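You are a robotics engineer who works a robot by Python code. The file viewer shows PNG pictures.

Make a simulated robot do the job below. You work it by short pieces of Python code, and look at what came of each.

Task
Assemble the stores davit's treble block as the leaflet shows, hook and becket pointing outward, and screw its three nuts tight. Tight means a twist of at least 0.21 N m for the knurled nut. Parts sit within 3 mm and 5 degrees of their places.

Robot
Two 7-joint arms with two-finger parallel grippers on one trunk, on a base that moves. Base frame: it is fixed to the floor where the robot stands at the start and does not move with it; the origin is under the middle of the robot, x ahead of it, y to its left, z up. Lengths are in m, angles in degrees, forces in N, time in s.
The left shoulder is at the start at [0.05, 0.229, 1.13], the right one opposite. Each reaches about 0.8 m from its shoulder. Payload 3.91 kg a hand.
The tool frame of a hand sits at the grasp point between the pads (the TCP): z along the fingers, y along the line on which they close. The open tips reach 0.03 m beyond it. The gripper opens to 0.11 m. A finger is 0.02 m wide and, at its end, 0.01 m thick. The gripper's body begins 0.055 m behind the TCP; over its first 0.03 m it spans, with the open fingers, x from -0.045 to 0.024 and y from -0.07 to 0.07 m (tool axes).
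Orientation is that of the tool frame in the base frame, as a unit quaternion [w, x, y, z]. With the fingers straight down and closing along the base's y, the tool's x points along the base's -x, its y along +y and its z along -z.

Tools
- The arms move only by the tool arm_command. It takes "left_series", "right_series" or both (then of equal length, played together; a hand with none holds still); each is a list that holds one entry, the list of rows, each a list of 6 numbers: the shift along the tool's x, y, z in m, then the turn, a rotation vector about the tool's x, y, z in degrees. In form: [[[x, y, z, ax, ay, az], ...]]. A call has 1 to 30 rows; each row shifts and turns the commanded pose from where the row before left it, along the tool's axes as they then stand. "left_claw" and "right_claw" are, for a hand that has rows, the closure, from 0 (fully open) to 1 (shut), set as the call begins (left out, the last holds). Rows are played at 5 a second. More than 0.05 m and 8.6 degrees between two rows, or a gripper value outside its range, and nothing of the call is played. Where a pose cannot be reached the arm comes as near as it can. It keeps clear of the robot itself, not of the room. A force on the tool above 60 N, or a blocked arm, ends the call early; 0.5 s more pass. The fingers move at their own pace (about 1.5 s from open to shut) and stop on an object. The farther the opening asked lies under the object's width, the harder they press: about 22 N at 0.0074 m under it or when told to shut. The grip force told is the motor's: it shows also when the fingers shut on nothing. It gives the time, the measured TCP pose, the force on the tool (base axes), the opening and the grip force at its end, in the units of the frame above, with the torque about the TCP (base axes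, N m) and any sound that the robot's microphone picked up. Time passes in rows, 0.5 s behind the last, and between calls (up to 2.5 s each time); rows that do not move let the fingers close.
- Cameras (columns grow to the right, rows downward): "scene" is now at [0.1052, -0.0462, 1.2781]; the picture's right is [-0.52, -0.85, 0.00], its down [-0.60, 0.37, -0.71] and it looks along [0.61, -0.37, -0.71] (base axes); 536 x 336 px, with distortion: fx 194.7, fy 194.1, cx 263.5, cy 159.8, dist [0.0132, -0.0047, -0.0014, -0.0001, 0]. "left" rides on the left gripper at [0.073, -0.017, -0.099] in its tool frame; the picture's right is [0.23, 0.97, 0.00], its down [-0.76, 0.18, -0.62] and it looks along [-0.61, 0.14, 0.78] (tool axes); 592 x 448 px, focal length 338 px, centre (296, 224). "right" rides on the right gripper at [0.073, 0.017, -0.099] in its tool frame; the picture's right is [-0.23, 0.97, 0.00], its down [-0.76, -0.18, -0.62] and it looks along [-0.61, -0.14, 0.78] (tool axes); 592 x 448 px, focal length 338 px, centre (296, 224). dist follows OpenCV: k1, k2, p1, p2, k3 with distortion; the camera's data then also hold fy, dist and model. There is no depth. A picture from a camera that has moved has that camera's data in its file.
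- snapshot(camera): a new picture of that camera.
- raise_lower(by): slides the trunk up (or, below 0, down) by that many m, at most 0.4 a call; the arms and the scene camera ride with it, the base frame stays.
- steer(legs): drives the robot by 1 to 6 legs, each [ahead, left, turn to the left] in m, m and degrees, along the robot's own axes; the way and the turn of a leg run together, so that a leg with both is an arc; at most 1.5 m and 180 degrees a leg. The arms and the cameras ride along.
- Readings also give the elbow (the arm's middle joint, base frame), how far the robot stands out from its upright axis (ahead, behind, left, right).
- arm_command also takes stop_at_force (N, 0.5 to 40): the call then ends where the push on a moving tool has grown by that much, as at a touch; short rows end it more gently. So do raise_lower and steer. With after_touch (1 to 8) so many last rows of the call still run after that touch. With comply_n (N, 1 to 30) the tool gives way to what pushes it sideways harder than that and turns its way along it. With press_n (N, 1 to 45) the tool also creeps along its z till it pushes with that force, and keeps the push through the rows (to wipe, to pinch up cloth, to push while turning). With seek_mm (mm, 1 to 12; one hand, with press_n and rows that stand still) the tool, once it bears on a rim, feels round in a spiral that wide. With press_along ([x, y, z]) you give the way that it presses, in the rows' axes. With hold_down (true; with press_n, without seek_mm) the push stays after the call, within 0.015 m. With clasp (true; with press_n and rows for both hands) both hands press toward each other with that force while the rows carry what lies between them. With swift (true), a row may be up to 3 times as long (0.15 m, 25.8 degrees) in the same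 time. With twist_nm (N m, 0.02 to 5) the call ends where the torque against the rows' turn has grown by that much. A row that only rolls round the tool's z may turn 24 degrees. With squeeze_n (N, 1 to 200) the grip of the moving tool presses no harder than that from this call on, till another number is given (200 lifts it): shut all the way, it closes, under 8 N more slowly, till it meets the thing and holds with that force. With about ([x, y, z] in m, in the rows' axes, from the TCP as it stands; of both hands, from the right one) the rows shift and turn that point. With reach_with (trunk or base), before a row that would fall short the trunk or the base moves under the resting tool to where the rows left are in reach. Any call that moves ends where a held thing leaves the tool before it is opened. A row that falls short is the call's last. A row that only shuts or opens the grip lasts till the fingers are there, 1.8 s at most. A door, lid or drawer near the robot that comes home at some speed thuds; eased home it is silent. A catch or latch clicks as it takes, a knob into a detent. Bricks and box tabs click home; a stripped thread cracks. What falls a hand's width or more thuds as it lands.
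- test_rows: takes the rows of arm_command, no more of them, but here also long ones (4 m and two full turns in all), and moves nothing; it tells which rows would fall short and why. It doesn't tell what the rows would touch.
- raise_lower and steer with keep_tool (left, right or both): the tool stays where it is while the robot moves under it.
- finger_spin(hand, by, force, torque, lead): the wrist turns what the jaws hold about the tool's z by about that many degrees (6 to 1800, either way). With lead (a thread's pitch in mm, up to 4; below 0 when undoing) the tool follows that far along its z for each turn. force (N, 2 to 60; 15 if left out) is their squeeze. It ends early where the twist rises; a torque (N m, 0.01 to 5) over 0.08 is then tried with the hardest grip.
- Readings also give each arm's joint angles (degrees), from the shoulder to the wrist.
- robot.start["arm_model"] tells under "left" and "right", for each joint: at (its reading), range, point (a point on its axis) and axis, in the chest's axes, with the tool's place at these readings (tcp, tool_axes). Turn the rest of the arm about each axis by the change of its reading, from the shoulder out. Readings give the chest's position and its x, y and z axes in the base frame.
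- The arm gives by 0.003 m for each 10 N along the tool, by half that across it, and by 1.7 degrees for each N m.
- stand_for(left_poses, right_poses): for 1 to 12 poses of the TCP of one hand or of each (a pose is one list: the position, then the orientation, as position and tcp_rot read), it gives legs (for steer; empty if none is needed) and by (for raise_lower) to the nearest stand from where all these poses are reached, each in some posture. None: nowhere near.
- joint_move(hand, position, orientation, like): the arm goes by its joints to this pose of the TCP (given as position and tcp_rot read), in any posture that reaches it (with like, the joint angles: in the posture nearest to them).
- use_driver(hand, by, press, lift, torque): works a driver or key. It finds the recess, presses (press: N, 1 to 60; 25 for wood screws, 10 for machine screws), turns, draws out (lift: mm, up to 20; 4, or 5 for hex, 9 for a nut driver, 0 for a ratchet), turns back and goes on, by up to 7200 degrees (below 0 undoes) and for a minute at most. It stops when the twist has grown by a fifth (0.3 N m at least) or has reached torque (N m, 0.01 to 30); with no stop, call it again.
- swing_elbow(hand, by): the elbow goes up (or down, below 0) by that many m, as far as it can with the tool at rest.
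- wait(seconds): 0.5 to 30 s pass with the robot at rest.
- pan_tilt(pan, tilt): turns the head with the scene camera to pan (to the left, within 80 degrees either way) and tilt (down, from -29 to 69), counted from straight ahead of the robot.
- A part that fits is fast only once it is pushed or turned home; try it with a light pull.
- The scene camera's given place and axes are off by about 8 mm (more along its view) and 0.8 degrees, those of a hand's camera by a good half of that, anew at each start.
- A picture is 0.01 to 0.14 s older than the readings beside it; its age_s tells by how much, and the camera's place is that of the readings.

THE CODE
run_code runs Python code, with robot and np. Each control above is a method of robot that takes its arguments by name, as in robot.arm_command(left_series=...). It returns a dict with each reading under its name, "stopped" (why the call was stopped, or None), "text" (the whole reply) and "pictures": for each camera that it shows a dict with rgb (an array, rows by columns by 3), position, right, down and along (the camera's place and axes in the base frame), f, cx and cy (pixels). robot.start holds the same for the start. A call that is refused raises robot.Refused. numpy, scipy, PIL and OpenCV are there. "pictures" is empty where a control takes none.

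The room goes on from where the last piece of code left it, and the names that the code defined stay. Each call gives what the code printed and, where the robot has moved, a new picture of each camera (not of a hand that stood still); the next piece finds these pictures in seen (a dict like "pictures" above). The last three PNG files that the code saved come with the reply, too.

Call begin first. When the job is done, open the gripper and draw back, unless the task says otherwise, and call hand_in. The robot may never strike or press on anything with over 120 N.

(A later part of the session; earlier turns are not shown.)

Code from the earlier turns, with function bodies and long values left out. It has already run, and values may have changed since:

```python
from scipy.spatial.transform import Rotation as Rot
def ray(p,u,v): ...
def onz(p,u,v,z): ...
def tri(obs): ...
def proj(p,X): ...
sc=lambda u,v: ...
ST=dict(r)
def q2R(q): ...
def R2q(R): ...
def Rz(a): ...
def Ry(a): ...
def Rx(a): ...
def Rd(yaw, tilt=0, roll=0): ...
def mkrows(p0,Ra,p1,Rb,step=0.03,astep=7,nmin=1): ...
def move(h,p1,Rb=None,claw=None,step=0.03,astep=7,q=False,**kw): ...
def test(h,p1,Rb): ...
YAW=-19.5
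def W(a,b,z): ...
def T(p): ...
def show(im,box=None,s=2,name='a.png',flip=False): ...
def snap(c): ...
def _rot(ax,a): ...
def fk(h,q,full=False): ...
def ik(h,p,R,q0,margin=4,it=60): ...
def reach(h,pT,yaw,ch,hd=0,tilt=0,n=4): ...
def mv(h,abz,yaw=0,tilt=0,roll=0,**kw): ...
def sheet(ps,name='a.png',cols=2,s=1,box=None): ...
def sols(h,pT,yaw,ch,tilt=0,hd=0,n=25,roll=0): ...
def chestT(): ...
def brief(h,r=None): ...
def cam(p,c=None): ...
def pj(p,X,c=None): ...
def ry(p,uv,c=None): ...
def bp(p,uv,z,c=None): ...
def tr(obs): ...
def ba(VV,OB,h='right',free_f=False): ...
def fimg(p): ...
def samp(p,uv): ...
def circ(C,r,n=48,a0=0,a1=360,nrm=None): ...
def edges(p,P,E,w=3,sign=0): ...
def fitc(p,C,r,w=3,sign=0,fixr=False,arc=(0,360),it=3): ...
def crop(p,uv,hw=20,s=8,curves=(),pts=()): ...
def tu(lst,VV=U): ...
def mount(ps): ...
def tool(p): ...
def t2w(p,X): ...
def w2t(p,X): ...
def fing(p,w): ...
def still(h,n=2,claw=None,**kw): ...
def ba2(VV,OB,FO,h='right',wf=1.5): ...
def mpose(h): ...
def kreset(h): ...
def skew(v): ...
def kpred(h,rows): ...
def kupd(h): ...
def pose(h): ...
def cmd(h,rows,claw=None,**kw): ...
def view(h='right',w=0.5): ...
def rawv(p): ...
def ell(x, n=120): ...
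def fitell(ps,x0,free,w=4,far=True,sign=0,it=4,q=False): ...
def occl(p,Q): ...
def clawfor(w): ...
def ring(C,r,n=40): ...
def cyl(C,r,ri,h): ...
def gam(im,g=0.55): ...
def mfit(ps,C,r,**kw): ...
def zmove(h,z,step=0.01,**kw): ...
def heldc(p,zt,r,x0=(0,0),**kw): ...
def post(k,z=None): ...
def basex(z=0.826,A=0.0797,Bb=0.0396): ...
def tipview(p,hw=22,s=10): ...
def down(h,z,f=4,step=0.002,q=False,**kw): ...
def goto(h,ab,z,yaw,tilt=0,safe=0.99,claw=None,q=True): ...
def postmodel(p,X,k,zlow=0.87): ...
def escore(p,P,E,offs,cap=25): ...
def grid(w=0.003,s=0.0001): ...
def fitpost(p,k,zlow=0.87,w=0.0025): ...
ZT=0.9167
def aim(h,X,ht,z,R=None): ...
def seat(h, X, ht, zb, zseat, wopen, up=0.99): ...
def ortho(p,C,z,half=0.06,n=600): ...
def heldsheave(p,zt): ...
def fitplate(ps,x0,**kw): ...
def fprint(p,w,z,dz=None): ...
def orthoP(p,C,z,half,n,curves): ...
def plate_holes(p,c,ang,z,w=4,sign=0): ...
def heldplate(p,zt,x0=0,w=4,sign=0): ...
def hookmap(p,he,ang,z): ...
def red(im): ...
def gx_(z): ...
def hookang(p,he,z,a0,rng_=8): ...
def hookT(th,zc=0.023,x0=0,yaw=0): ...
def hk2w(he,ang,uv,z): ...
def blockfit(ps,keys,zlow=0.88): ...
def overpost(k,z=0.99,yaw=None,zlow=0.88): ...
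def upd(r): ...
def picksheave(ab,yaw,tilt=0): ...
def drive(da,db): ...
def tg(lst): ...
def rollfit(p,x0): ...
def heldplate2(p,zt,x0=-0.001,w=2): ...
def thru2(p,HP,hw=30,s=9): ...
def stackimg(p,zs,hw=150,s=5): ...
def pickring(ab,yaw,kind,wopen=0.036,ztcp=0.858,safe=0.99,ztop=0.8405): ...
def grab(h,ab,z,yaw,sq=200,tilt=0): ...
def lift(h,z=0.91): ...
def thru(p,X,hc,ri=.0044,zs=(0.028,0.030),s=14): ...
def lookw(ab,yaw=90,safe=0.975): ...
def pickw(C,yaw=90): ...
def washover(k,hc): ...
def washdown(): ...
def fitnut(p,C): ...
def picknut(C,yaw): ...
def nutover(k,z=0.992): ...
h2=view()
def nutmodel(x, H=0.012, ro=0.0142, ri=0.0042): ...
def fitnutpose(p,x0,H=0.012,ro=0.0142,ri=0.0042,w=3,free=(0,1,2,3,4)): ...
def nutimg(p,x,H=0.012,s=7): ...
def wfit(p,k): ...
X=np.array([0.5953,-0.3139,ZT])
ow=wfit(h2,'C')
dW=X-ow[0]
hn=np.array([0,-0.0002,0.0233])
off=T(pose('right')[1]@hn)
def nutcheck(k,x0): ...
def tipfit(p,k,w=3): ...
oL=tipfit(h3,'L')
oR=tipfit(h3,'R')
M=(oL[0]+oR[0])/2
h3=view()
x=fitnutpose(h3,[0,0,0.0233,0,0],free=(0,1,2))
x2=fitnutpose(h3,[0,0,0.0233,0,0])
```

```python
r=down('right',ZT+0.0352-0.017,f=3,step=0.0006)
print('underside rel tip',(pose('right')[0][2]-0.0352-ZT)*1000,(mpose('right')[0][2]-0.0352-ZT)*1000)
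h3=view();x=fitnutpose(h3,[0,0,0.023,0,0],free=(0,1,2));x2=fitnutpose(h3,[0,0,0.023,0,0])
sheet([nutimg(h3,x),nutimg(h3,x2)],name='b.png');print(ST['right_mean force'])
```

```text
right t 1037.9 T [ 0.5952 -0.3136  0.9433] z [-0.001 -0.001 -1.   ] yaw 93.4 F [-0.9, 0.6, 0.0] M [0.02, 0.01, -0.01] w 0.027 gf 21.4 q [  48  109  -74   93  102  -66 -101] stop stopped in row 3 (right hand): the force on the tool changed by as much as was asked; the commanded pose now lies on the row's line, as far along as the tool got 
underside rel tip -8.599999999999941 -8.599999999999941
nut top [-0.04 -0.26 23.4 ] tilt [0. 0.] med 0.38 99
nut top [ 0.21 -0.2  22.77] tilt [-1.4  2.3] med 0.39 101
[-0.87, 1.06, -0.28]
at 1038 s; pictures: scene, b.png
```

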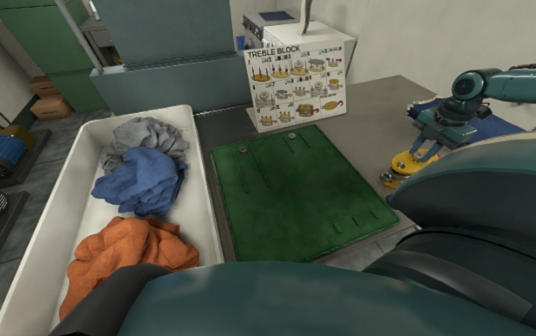

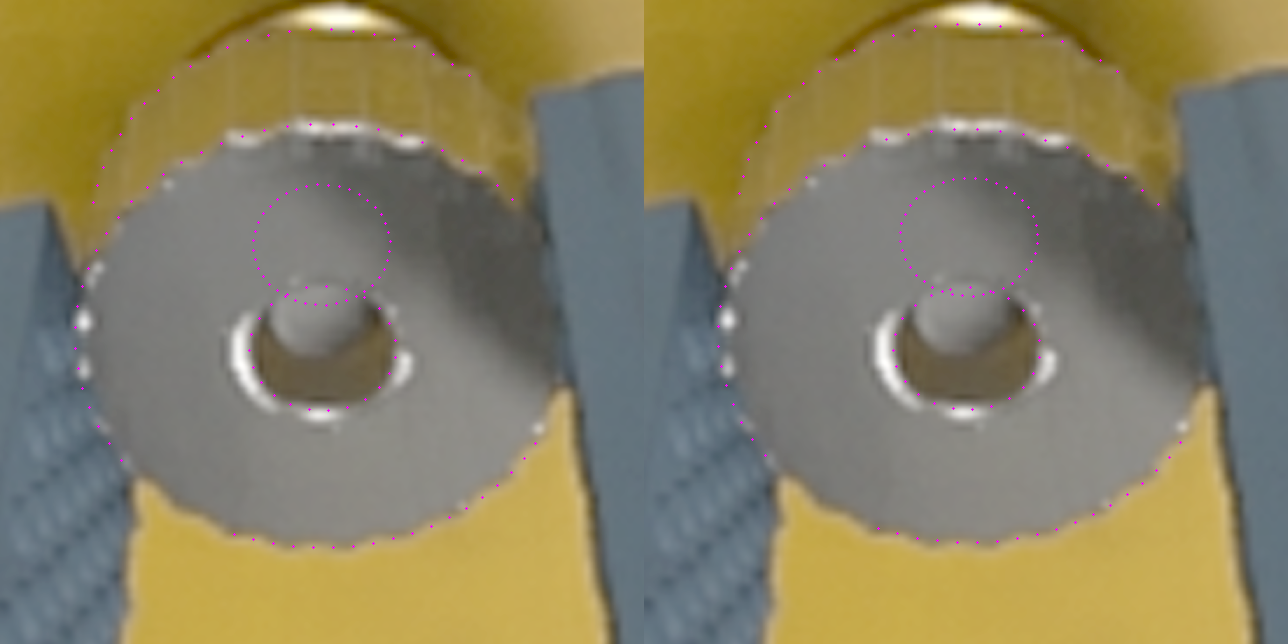

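```python
still('right',3,clawfor(0.036))
r=down('right',pose('right')[0][2]-0.004,f=3,step=0.001)
h3=view();x=fitnutpose(h3,[0,0,0.019,0,0],free=(0,1,2));x0_=x.copy()
still('right',4,1.0,squeeze_n=200);brief('right')
r=cmd('right',[[0]*6]*3+[[0,0,0,0,0,10]]*18+[[0]*6]*2,press_n=3)
brief('right');print(r['text'])
h4=view();x=fitnutpose(h4,[0,0,0.019,0,0],free=(0,1,2))
sheet([nutimg(h3,x0_),nutimg(h4,x)],name='b.png')
```

```text
right t 1040.5 T [ 0.5951 -0.3135  0.9397] z [-0.001 -0.001 -1.   ] yaw 93.4 F [-0.2, -0.1, -0.2] M [-0.02, 0.01, -0.01] w 0.0362 gf 0.0 q [  48  108  -74   93  102  -65 -102] stop None 
nut top [-0.41 -0.49 19.27] tilt [0. 0.] med 0.37 101
right t 1042.1 T [ 0.5951 -0.3135  0.9397] z [-0.001 -0.001 -1.   ] yaw 93.4 F [0.5, -0.5, 0.0] M [0.01, -0.03, -0.01] w 0.0267 gf 22.0 q [  48  108  -74   93  102  -65 -102] stop None 
right t 1046.9 T [ 0.5948 -0.3131  0.9384] z [-0.001  0.006 -1.   ] yaw -86.6 F [1.0, 2.2, 1.9] M [-0.06, -0.08, -0.02] w 0.0267 gf 22.1 q [ 35 110 -67  92 108 -61  76] stop None 
clock: 1046.9
left_position: [0.6333, 0.3418, 1.2405]
left_tcp_rot: [0.0, 0.1, 0.995, 0.002]
left_wrist_force: [-0.3, -0.1, -0.6]
left_mean force: [-0.12, -0.01, 0.0]
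left_ft_torque: [-0.03, 0.0, 0.0]
left_grip_width: 0.1101
left_grip_force: 0.0
left_joint angles: [155.1, 59.2, -109.3, 125.3, -42.3, 102.9, -114.2]
left_elbow: [0.5549, 0.6184, 1.3495]
right_position: [0.4562, -0.4937, 0.9384]
right_tcp_rot: [-0.002, 0.799, 0.601, 0.002]
right_wrist_force: [1.0, 2.2, 1.9]
right_mean force: [0.45, 1.92, 2.38]
right_ft_torque: [-0.06, -0.08, -0.02]
right_grip_width: 0.0267
right_grip_force: 22.1
right_joint angles: [35.1, 109.8, -66.7, 92.5, 107.5, -60.6, 76.4]
right_elbow: [0.234, -0.3504, 1.2738]
right joints allow a turn about the tool's z of: [120.0, -250.0]
trunk travel left (down, up): [-0.414, 0.089]
robot x, y, heading: [0.3342, 0.1692, -11.4]
stands out: [0.309, 0.295, 0.551, 0.672]
chest position: [0.333, 0.1687, 1.1941]
chest axes: [[0.9803, -0.1973, 0.0], [0.1973, 0.9803, -0.0005], [0.0, 0.0005, 1.0]]
head pan, tilt: [-28.1, 48.0]
nut top [-0.72 -0.13 19.66] tilt [0. 0.] med 0.23 99
at 1047 s; pictures: scene, right, b.png
```

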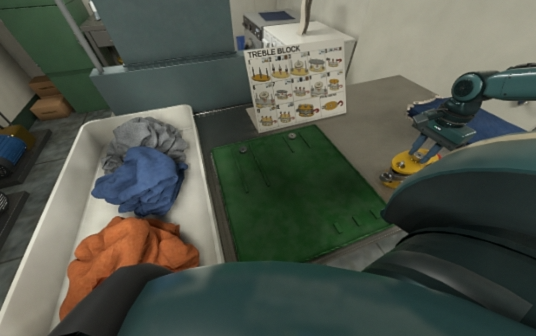

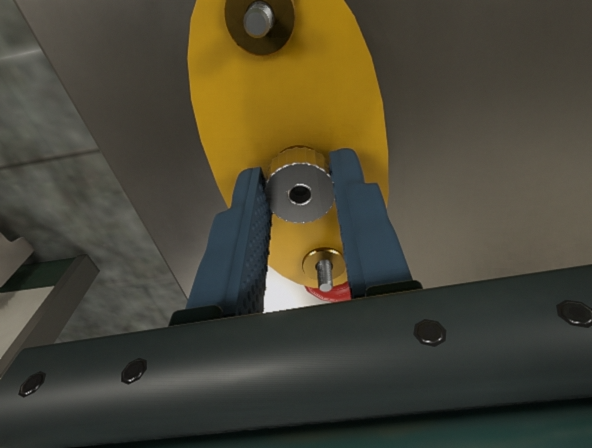

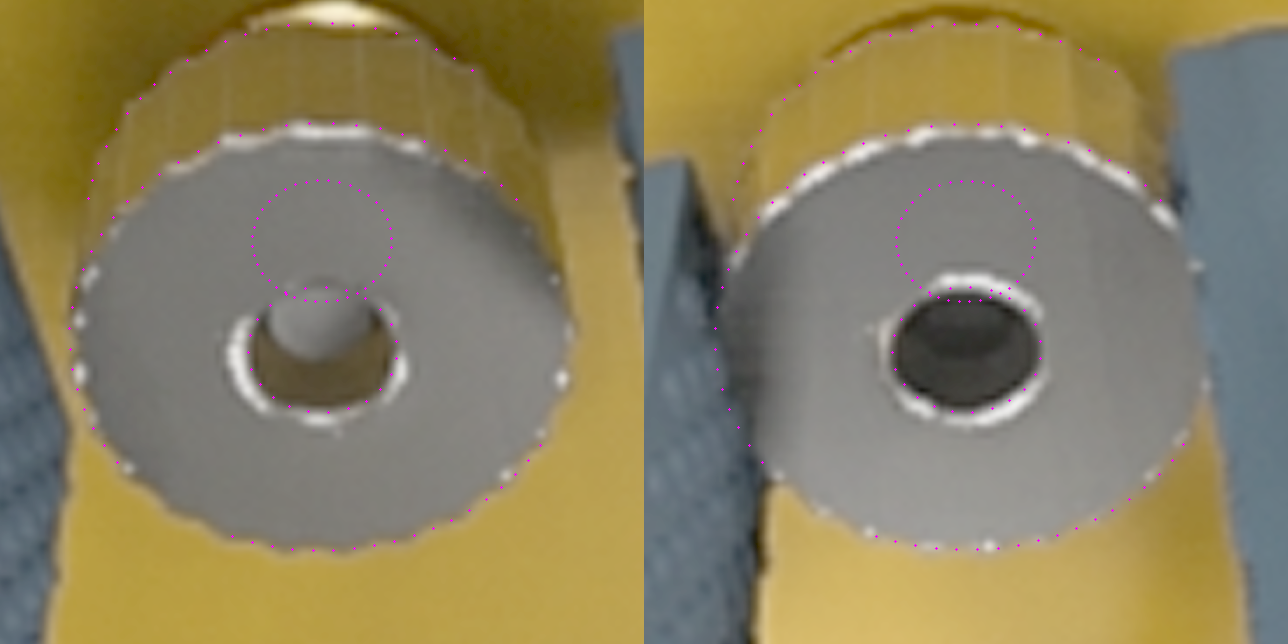

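```python
still('right',3,clawfor(0.037))
mv('right',(0.5951,-0.3136,0.9388),3,astep=8,q=True)
mv('right',(0.5951,-0.3136,0.9388),93.4,astep=8)
h3=view();x0_=fitnutpose(h3,[0,0,0.019,0,0],free=(0,1,2))
r=upd(robot.finger_spin(hand='right',by=720,force=15,lead=1.25));kreset('right');brief('right');print(r['text'])
h4=view();x=fitnutpose(h4,[0,0,0.019,0,0],free=(0,1,2))
sheet([nutimg(h3,x0_),nutimg(h4,x)],name='b.png')
```

```text
right t 1053.9 T [ 0.5952 -0.3137  0.9384] z [-0.001 -0.001 -1.   ] yaw 93.4 F [0.7, 1.0, -0.2] M [0.0, -0.01, 0.02] w 0.0368 gf 0.1 q [  44  109  -72   93  103  -64 -102] stop None 
nut top [-0.88 -0.25 18.91] tilt [0. 0.] med 0.39 101
right t 1092.2 T [ 0.5953 -0.3139  0.9364] z [-0.006 -0.006 -1.   ] yaw -85.9 F [-0.2, 0.8, -0.3] M [0.01, -0.01, 0.05] w 0.0423 gf 0.1 q [ 28 111 -63  93 109 -58  76] stop None 
clock: 1092.2
left_position: [0.6333, 0.3413, 1.2406]
left_tcp_rot: [0.0, 0.099, 0.995, 0.003]
left_wrist_force: [0.4, 0.2, 0.0]
left_mean force: [0.03, -0.14, -0.06]
left_ft_torque: [0.0, -0.01, -0.02]
left_grip_width: 0.1101
left_grip_force: 0.0
left_joint angles: [155.1, 59.2, -109.3, 125.3, -42.3, 102.9, -114.2]
left_elbow: [0.5549, 0.6184, 1.3495]
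right_position: [0.4564, -0.4946, 0.9364]
right_tcp_rot: [-0.001, 0.796, 0.606, -0.004]
right_wrist_force: [-0.2, 0.8, -0.3]
right_mean force: [0.07, 0.35, -0.08]
right_ft_torque: [0.01, -0.01, 0.05]
right_grip_width: 0.0423
right_grip_force: 0.1
right_joint angles: [28.4, 110.6, -63.0, 92.7, 109.3, -58.2, 75.7]
right_elbow: [0.2433, -0.3499, 1.2799]
trunk travel left (down, up): [-0.414, 0.089]
robot x, y, heading: [0.3342, 0.1691, -11.4]
stands out: [0.31, 0.295, 0.55, 0.672]
chest position: [0.333, 0.1682, 1.1941]
chest axes: [[0.9803, -0.1974, 0.0], [0.1974, 0.9803, 0.0], [0.0, 0.0, 1.0]]
head pan, tilt: [-28.1, 48.0]
fingers rolled: 720.0
strokes: 5
nut top [-0.12 -0.2  19.8 ] tilt [0. 0.] med 0.2 92
at 1093 s; pictures: scene, right, b.png
```

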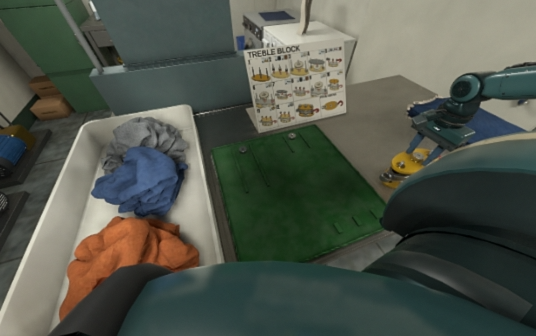

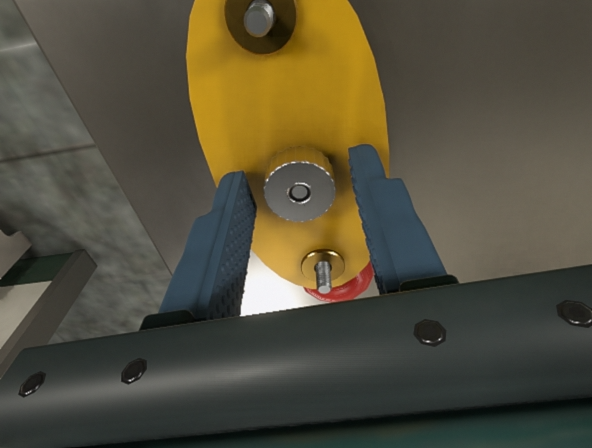

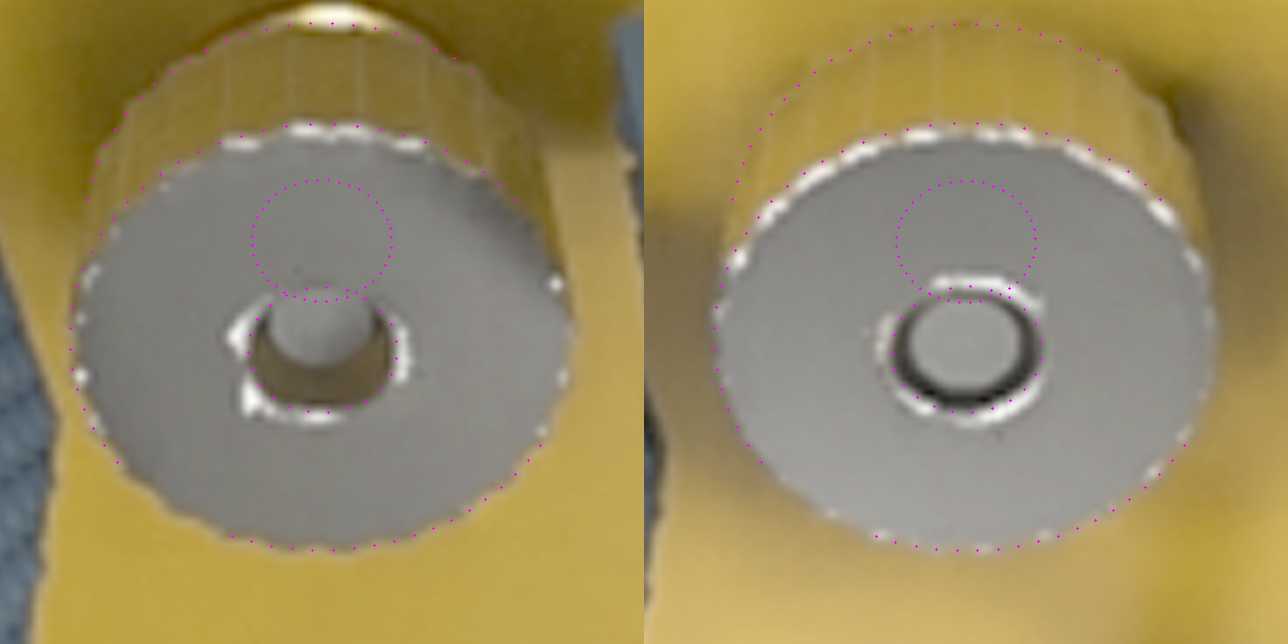

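```python
def spin(by,**kw):
    r=upd(robot.finger_spin(hand='right',by=by,**kw));kreset('right');brief('right')
    L=r['text'].split('\n');i=[j for j,l in enumerate(L) if l.startswith('head pan')][0];print(L[i+1:], [l for l in L[:2]]);return r
r=spin(1440,force=15,lead=1.25)
h4=view();x=fitnutpose(h4,[0,0,0.0198,0,0],free=(0,1,2));print('nut top',t2w(h4,x[:3]))
sheet([nutimg(h4,x)],cols=1,name='b.png')
```

```text
right t 1164.3 T [ 0.5946 -0.3136  0.9344] z [-0.008  0.001 -1.   ] yaw -40.9 F [0.2, 0.8, 0.5] M [0.02, 0.01, -0.03] w 0.0422 gf 0.0 q [ 30 110 -64  92 109 -59  31] stop it turns too hard, or the strokes slip, at about 0.26 N m 
['fingers rolled: 935.0', 'strokes: 8', 'stopped: it turns too hard, or the strokes slip, at about 0.26 N m'] ['clock: 1164.3', 'left_position: [0.6333, 0.3413, 1.2406]']
nut top [-2.17 -0.42 21.46] tilt [0. 0.] med 0.41 99
nut top [ 0.5958 -0.3153  0.9129]
at 1165 s; pictures: scene, right, b.png
```

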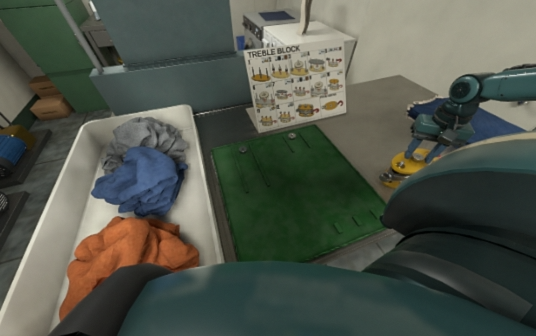

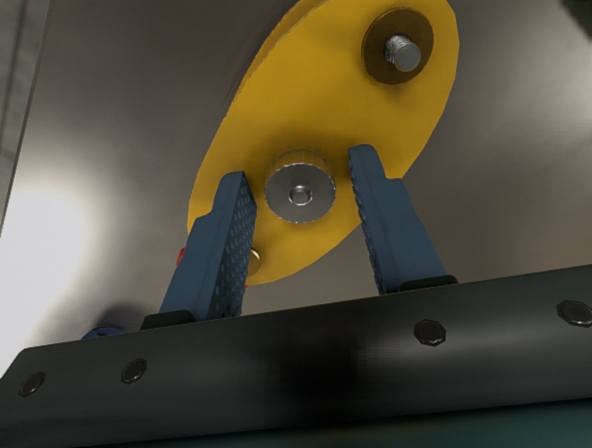

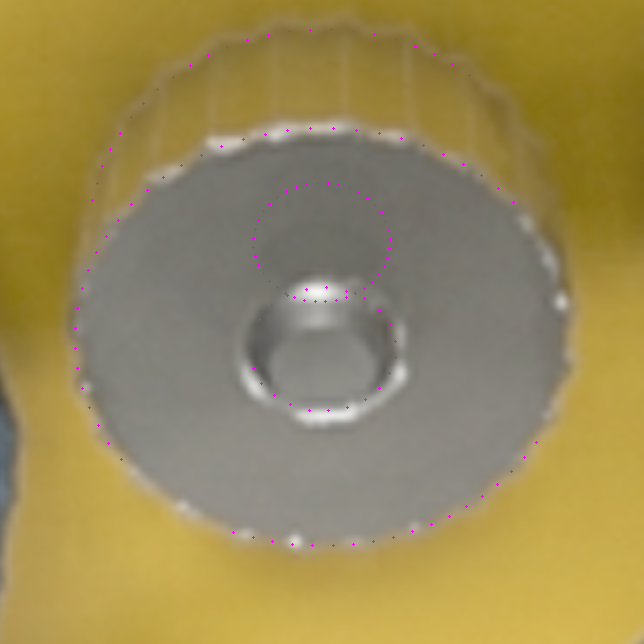

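```python
print(bp(h4,[404,55],ZT),post('L'))
zmove('right',0.99,step=0.01,q=True)
mv('right',(0.5951,-0.3136,1.0),25,q=True,astep=8)
mv('right',(0.5951,-0.3136,1.0),93.4,astep=8)
h5=view()
show(gam(crop(h5,pj(h5,post('C',0.9)),130,4,[ring(post(k),.0031) for k in 'LCR']),.8),s=1,name='b.png')
```

```text
[ 0.59   -0.2552  0.9167] [ 0.5916 -0.2542  0.9167]
right t 1170.7 T [ 0.5951 -0.3132  0.9999] z [-0.    -0.001 -1.   ] yaw 93.3 F [-0.2, -0.3, -0.4] M [0.02, -0.03, 0.0] w 0.0422 gf 0.0 q [  45  113  -64   94  105  -73 -102] stop None
at 1171 s; pictures: scene, right, b.png
```

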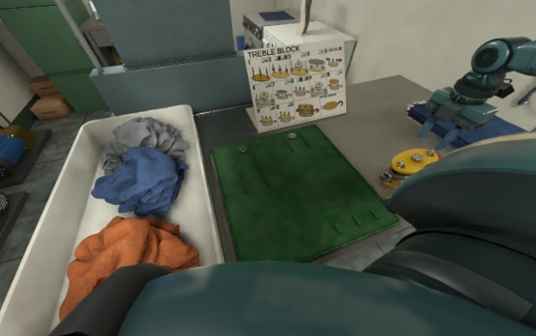

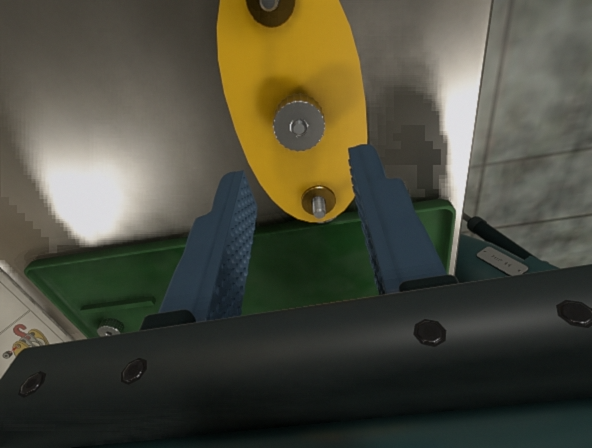

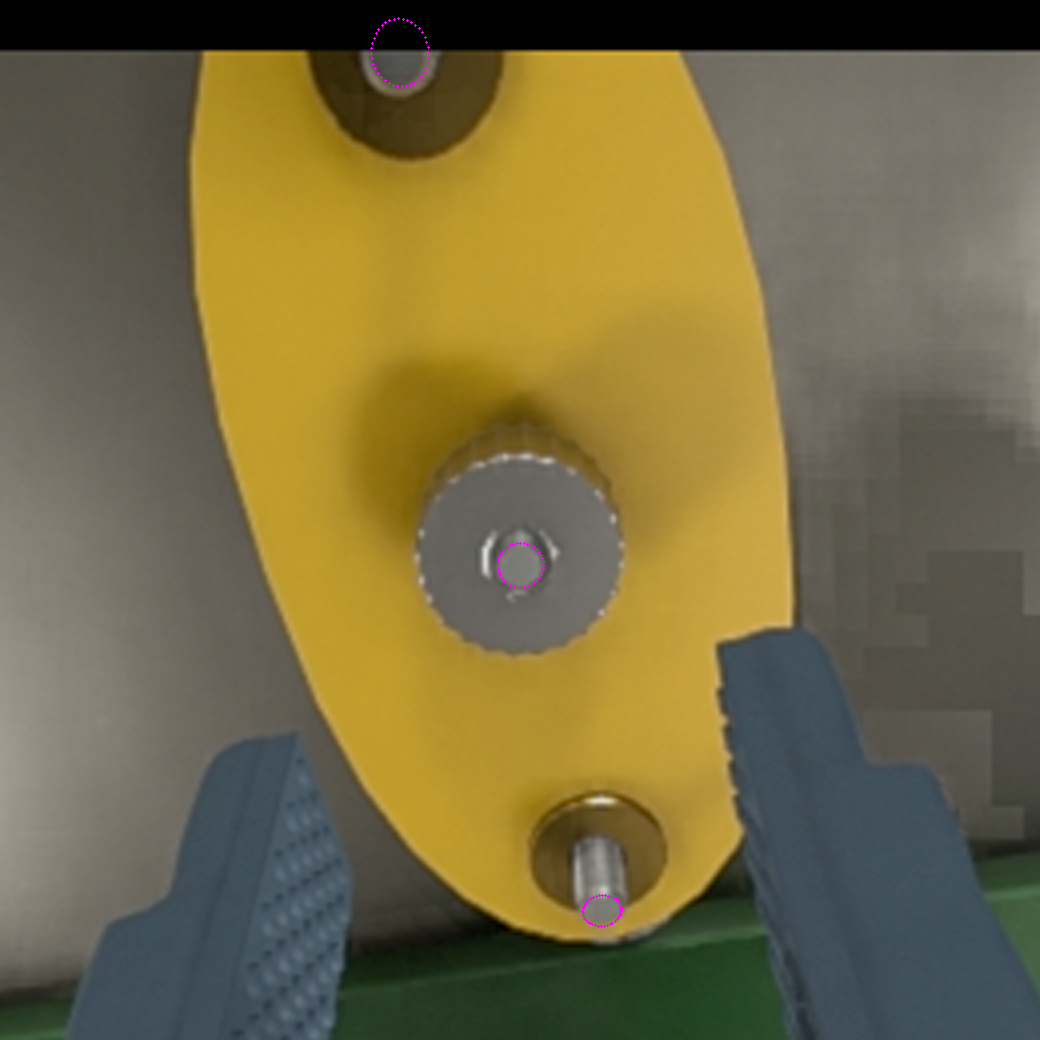

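```python
r=test('right',W(0.8929,-0.0533,0.853),Rd(YAW+0))
mv('right',(0.72,-0.12,0.98),45,q=True)
r=goto('right',(0.8929,-0.0533),0.89,0,claw=clawfor(0.040),safe=0.96,q=False)
pa=view();C=fitnut(pa,[0.8929,-0.0533,0.836])
show(gam(crop(pa,pj(pa,C),110,4,cyl(C,.0142,.0042,.012)+[fprint(pa,.040,.8235),fprint(pa,.040,.832)])),s=1,name='b.png')
```

```text
every row is in reach
right t 1176.3 T [ 0.893  -0.0536  0.8904] z [ 0.001  0.    -1.   ] yaw -0.0 F [-0.4, 0.2, 0.0] M [0.03, 0.04, 0.0] w 0.04 gf 0.0 q [ 62  37 -50  47  59 -91  10] stop None 
nut (array([ 0.8892, -0.0538,  0.836 ]), np.float64(0.014157766452576647), 0.984375) (array([ 0.8891, -0.0538,  0.836 ]), np.float64(0.0041368395984002415), 1.0)
at 1177 s; pictures: scene, right, b.png
```

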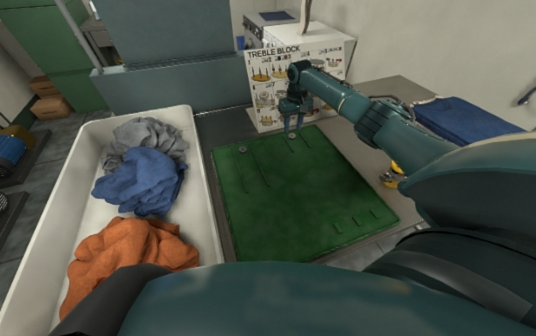

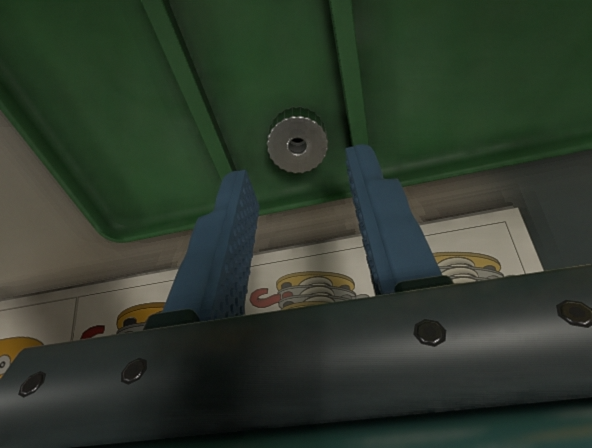

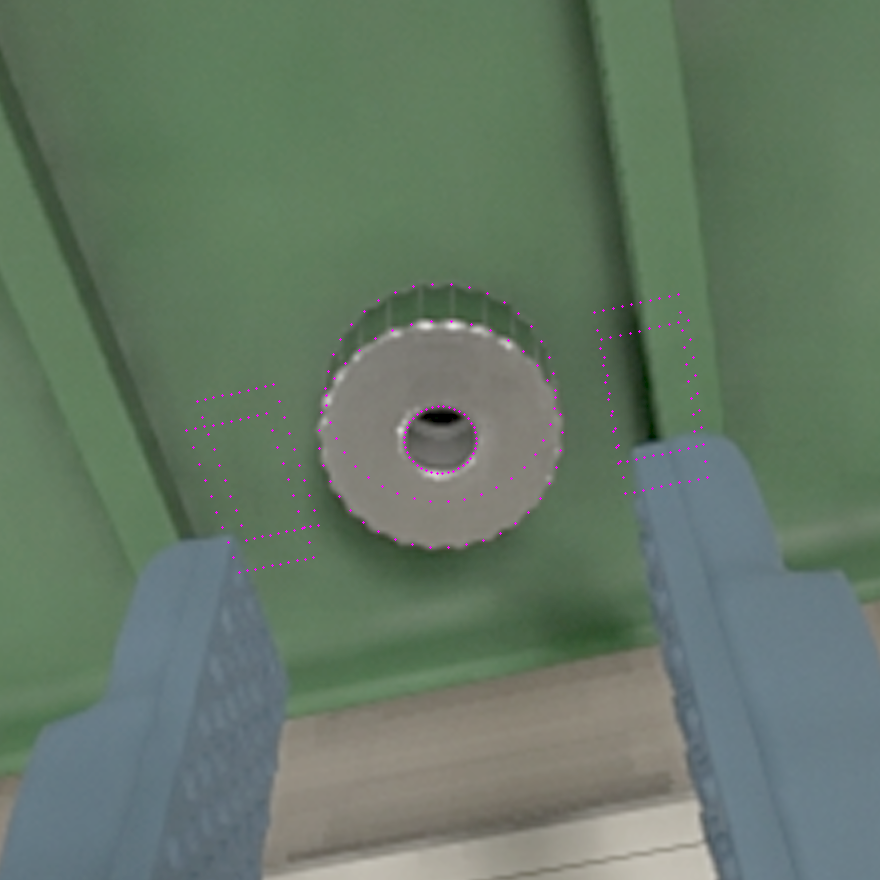

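```python
show(np.hstack([orthoP(pa,C,0.8315,0.06,720,[]),orthoP(pa,C,0.8235,0.06,720,[])]),s=1,name='b.png')
```

```text
at 1177 s; pictures: b.png
```

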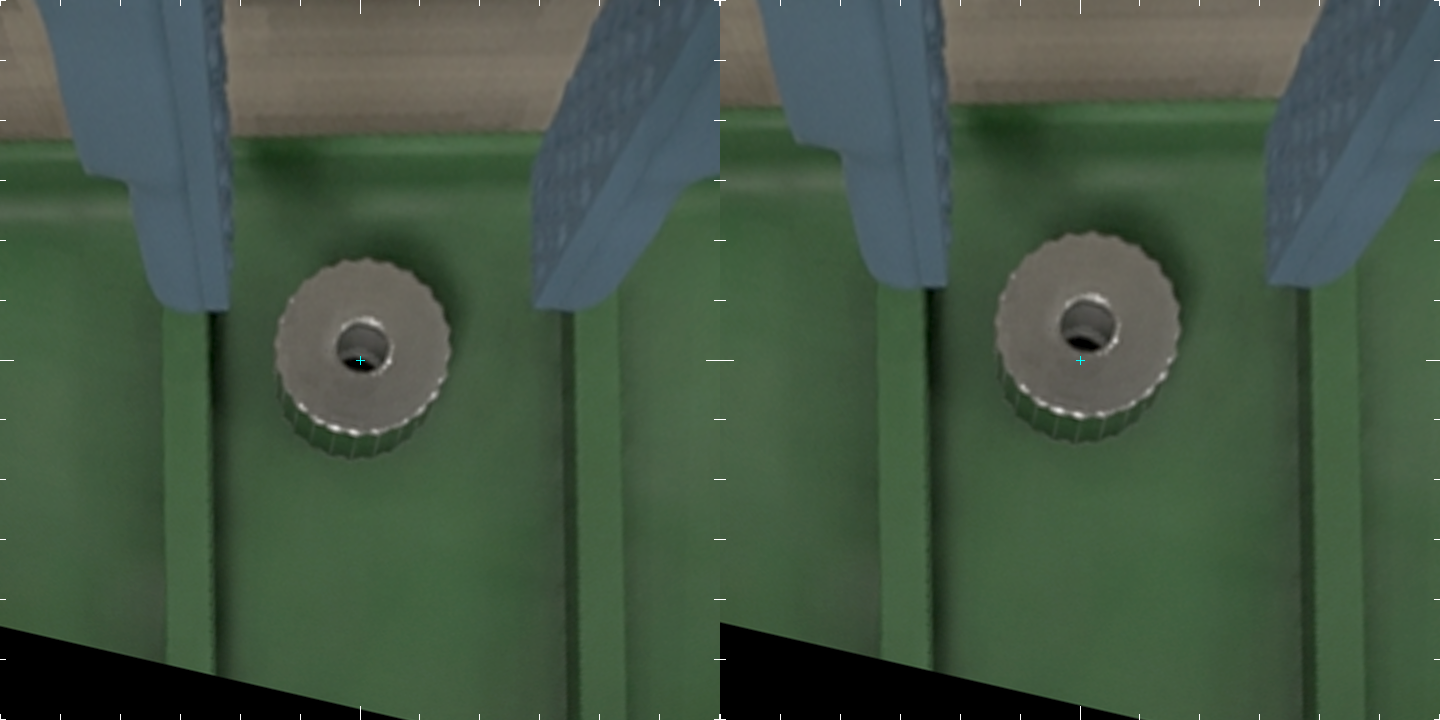

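```python
still('right',2,clawfor(0.034))
mv('right',(C[0],C[1]-0.0005,0.872),0,step=0.005,q=True)
pa=view();o=heldc(pa,pose('right')[0][2]-0.836,0.0142,w=5);print(o)
r=down('right',0.8605,f=2.5,step=0.001)
if r['stopped']: cmd('right',[[0,0,-0.001,0,0,0]])
z=pose('right')[0][2]
mv('right',(C[0],C[1]-0.008,z),0,step=0.001,stop_at_force=3)
mv('right',(C[0],C[1]-0.0053,z),0,step=0.001)
pb=view();o=heldc(pb,z-0.836,0.0142,w=6);print(o)
show(gam(crop(pb,pj(pb,t2w(pb,[0,0,.025])),110,4,cyl(t2w(pb,o[0]),.0142,.0042,.012)+[fprint(pb,.034,.8315)])),s=1,name='b.png')
```

```text
(array([ 0.0007, -0.    ,  0.0358]), np.float64(0.014151676260421115), 1.0)
right t 1181.7 T [ 0.8896 -0.0542  0.8608] z [ 0.001  0.    -1.   ] yaw -0.0 F [0.7, 0.8, 0.4] M [0.06, 0.04, -0.01] w 0.0341 gf 0.9 q [ 60  36 -50  46  58 -87  10] stop None 
right t 1183.0 T [ 0.8895 -0.056   0.8608] z [-0. -0. -1.] yaw 0.0 F [1.1, -1.2, 0.8] M [-0.01, 0.03, 0.0] w 0.0339 gf 0.0 q [ 60  36 -49  45  58 -87   9] stop stopped in row 4 (right hand): the force on the tool changed by as much as was asked; the commanded pose now lies on the row's line, as far along as the tool got 
right t 1184.3 T [ 0.8893 -0.0588  0.8609] z [ 0.  0. -1.] yaw -0.0 F [0.5, 0.4, -0.4] M [0.0, 0.01, 0.0] w 0.0341 gf 0.0 q [ 60  37 -49  45  58 -87   9] stop None 
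(array([0.0004, 0.0027, 0.0248]), np.float64(0.014067149471790443), 0.921875)
at 1185 s; pictures: scene, right, b.png
```

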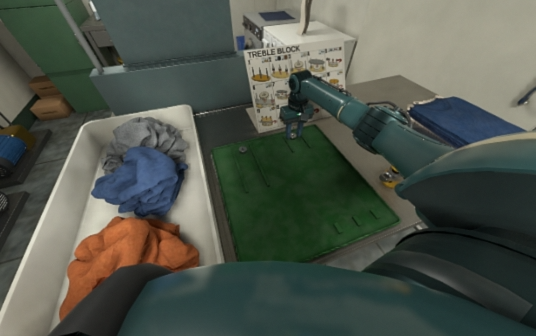

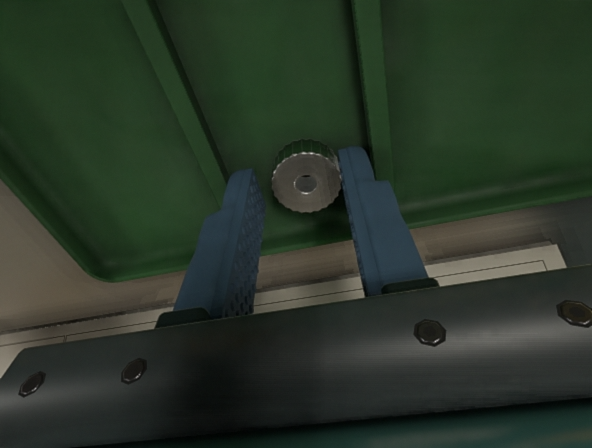

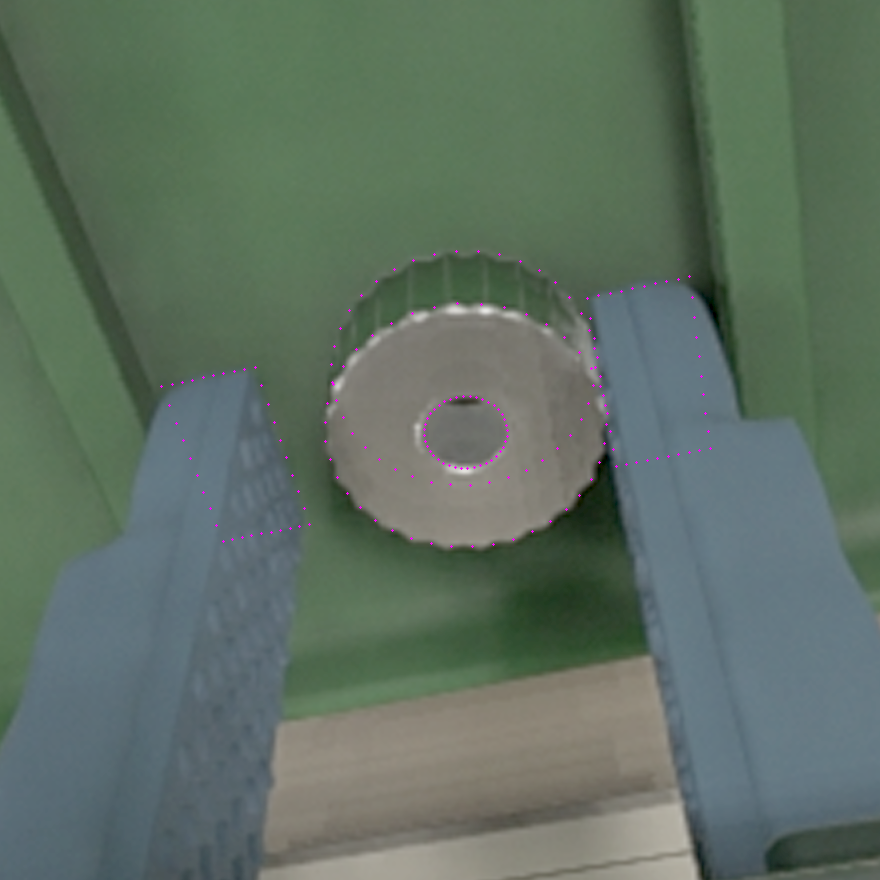

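```python
mv('right',(0.8892,-0.0613,0.8605),0,step=0.001,q=True)
mv('right',(0.8888,-0.0590,0.8605),0,step=0.001,q=True)
r=down('right',0.849,f=2.5,step=0.001)
pb=view();x=fitnutpose(pb,[0,0,0.018,0,0],free=(0,1,2),w=5)
show(gam(crop(pb,pj(pb,t2w(pb,[0,0,.025])),110,4,[t2w(pb,nutmodel(x)[0])])),s=1,name='b.png')
```

```text
right t 1189.3 T [ 0.8889 -0.0588  0.8548] z [ 0.  0. -1.] yaw -0.0 F [0.1, -0.1, 0.7] M [-0.04, 0.0, 0.0] w 0.0342 gf 0.0 q [ 59  36 -49  44  58 -86   9] stop stopped in row 10 (right hand): the force on the tool changed by as much as was asked; the commanded pose now lies on the row's line, as far along as the tool got 
nut top [-1.19  0.09 19.  ] tilt [0. 0.] med 0.21 99
at 1190 s; pictures: scene, right, b.png
```

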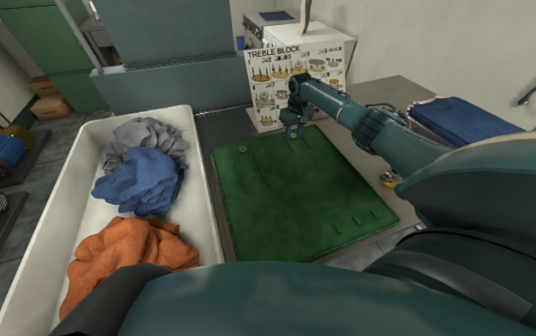

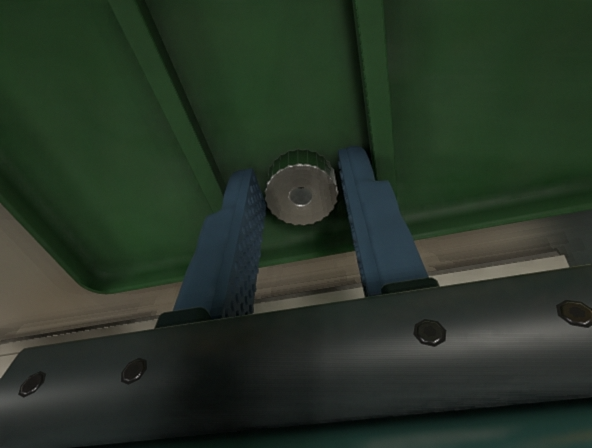

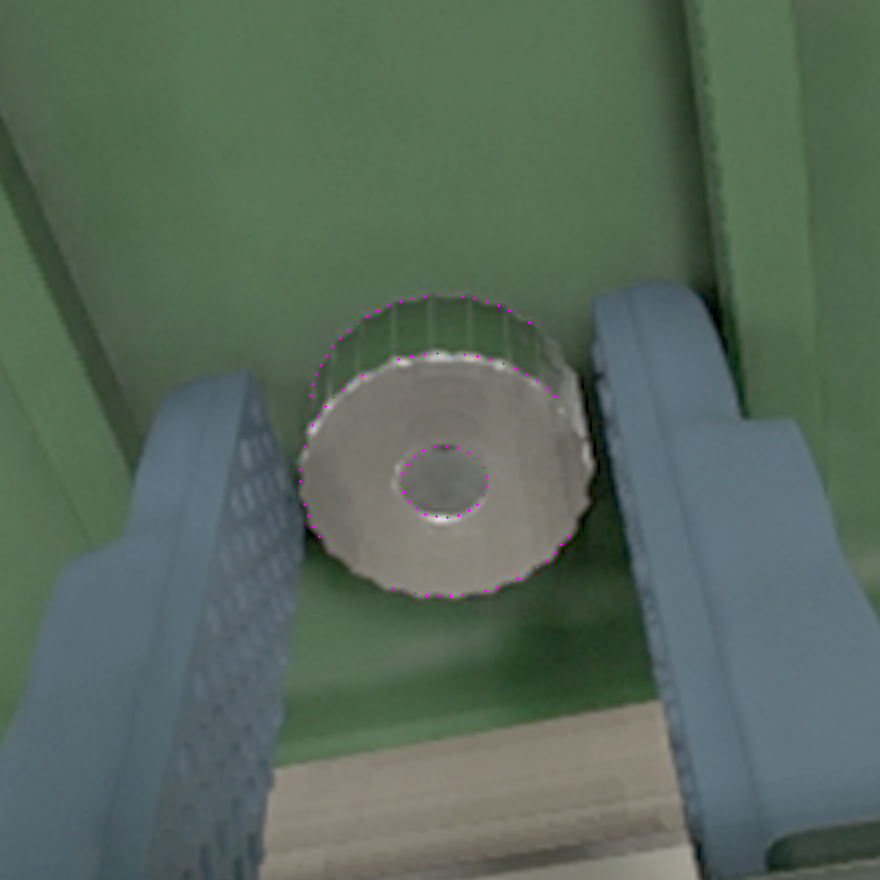

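```python
cmd('right',[[-0.0006,0,0,0,0,0],[0]*6])
still('right',6,1.0,squeeze_n=200);brief('right')
def nutz(x0=None):
    global xn
    p=view('right',0);xn=fitnutpose(p,[*xn[:3],0,0],free=(0,1,2),w=4);print('   w',ST['right_grip_width'],'t',ST['clock']);return p
xn=np.array([0,0,0.019,0,0]);nutz()
def smooth(abz,yaw,v=0.012,av=3.0):
    # ease-in/out move
    p0,Ra=pose('right');p1=W(*abz);Rb=Rd(YAW+yaw);rv=Rot.from_matrix(Ra.T@Rb).as_rotvec()
    n=int(min(30,max(5,np.ceil(1.57*np.linalg.norm(p1-p0)/v),np.ceil(1.57*np.degrees(np.linalg.norm(rv))/av))))
    s=(1-np.cos(np.linspace(0,np.pi,n+1)))/2;rows=[]
    for i in range(n):
        Ri=Ra@Rot.from_rotvec(rv*s[i]).as_matrix()
        rows.append(list(Ri.T@((p1-p0)*(s[i+1]-s[i])))+list(np.degrees(rv*(s[i+1]-s[i]))))
    r=cmd('right',rows)
    if r['stopped'] or 'out of reach' in r['text']: brief('right');return False
    return True
ok=lift('right',0.882);p=nutz()
for wp,yw in [((0.80,-0.06,0.882),25),((0.70,-0.09,0.882),60),((0.62,-0.12,0.885),93.4)]:
    if not ok or xn[2]>0.0225: break
    ok=smooth(wp,yw);p=nutz()
brief('right');sheet([nutimg(p,xn)],cols=1,name='b.png')
```

```text
right t 1191.9 T [ 0.8894 -0.0588  0.8546] z [ 0.  0. -1.] yaw 0.0 F [0.8, 0.4, 0.1] M [0.0, 0.0, 0.0] w 0.0271 gf 22.2 q [ 59  36 -49  44  58 -86   8] stop None 
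nut top [-0.28 -0.21 19.37] tilt [0. 0.] med 0.38 95
   w 0.0271 t 1191.9
nut top [-0.65 -0.33 19.98] tilt [0. 0.] med 0.38 97
   w 0.0271 t 1197.7
nut top [-0.23 -0.36 19.31] tilt [0. 0.] med 0.35 93
   w 0.0271 t 1200.6
nut top [ 0.32 -0.21 18.47] tilt [0. 0.] med 0.4 99
   w 0.0271 t 1204.7
nut top [-0.01 -0.12 18.95] tilt [0. 0.] med 0.37 87
   w 0.0271 t 1208.4
right t 1208.4 T [ 0.6202 -0.1201  0.8852] z [-0.  0. -1.] yaw 93.4 F [-0.7, 0.1, 0.2] M [0.03, 0.02, 0.0] w 0.0271 gf 22.1 q [ 22  96 -50 118  81 -63 -59] stop None
at 1208 s; pictures: scene, right, b.png
```

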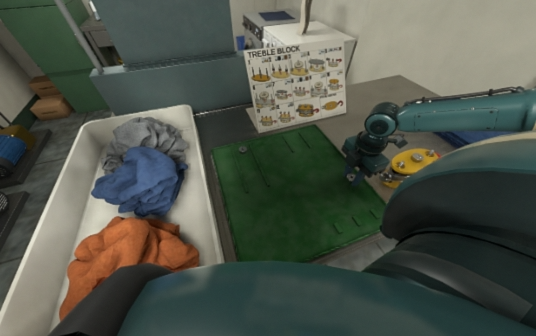

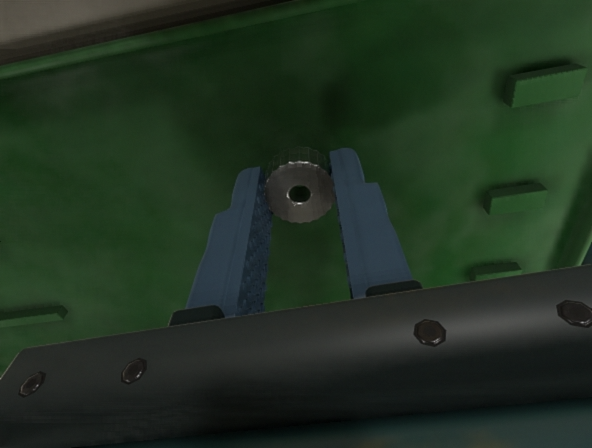

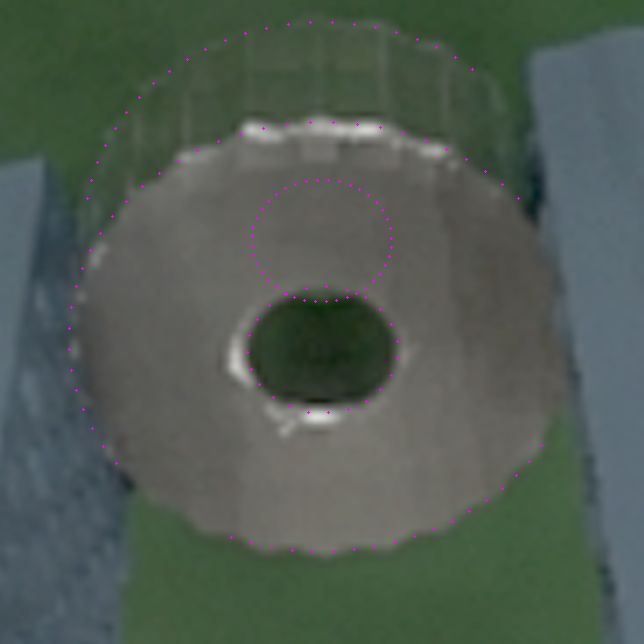

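```python
ok=smooth((0.62,-0.12,0.965),93.4,v=0.008);p=nutz()
if ok and xn[2]<0.0215:
    ok=smooth((*post('C')[:2],0.965),93.4);p=nutz()
    oR=fitc(p,post('R'),0.0029,3);oR=fitc(p,oR[0],0.0029,2);oL=tipfit(p,'L');print(oR,oL,post('R'),post('L'))
    ims=[gam(crop(p,pj(p,o[0]),20,14,[ring(o[0],.0029)]),.8) for o in (oL,oR)]
    ok=smooth((*post('R')[:2],0.965),93.4);p=nutz()
    ok=smooth((*post('R')[:2],ZT+0.031+0.004),93.4,v=0.003);h3=view();p=nutz()
    oC=fitc(h3,post('C',0.9135),0.0142,4);oC=fitc(h3,oC[0],0.0142,2);print('centre nut',oC,(oC[0]-post('C'))[:2]*1000)
    ims+=[gam(crop(h3,pj(h3,oC[0]),40,7,[ring(oC[0],.0142),ring(post('C'),.0029)]),.8),gam(crop(h3,pj(h3,post('R',0.905)),40,7,[ring(post('R',0.8995),.0119)]),.8)]
    sheet(ims,name='b.png');brief('right')
```

```text
nut top [ 0.19 -0.08 18.7 ] tilt [0. 0.] med 0.39 96
   w 0.0271 t 1211.8
nut top [-0.13 -0.21 19.19] tilt [0. 0.] med 0.38 97
   w 0.0271 t 1217.2
(array([ 0.599 , -0.3726,  0.9167]), np.float64(0.0037649602947897225), 0.53125) (array([ 0.5922, -0.2537,  0.9167]), np.float64(0.0030998986015638016), 0.65625) [ 0.5986 -0.373   0.9167] [ 0.5916 -0.2542  0.9167]
nut top [ 0.02 -0.12 18.87] tilt [0. 0.] med 0.37 94
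   w 0.0271 t 1219.1
nut top [ 0.26 -0.03 18.52] tilt [0. 0.] med 0.38 96
   w 0.0271 t 1221.3
centre nut (array([ 0.5953, -0.3128,  0.9135]), np.float64(0.014055550172292276), 0.796875) [0.1774 0.8436]
right t 1221.3 T [ 0.5986 -0.3731  0.9518] z [-0. -0. -1.] yaw 93.4 F [-0.5, 0.5, -0.3] M [-0.02, -0.01, 0.01] w 0.0271 gf 22.1 q [  35  106  -66   78  111  -66 -115] stop None
at 1221 s; pictures: scene, right, b.png
```

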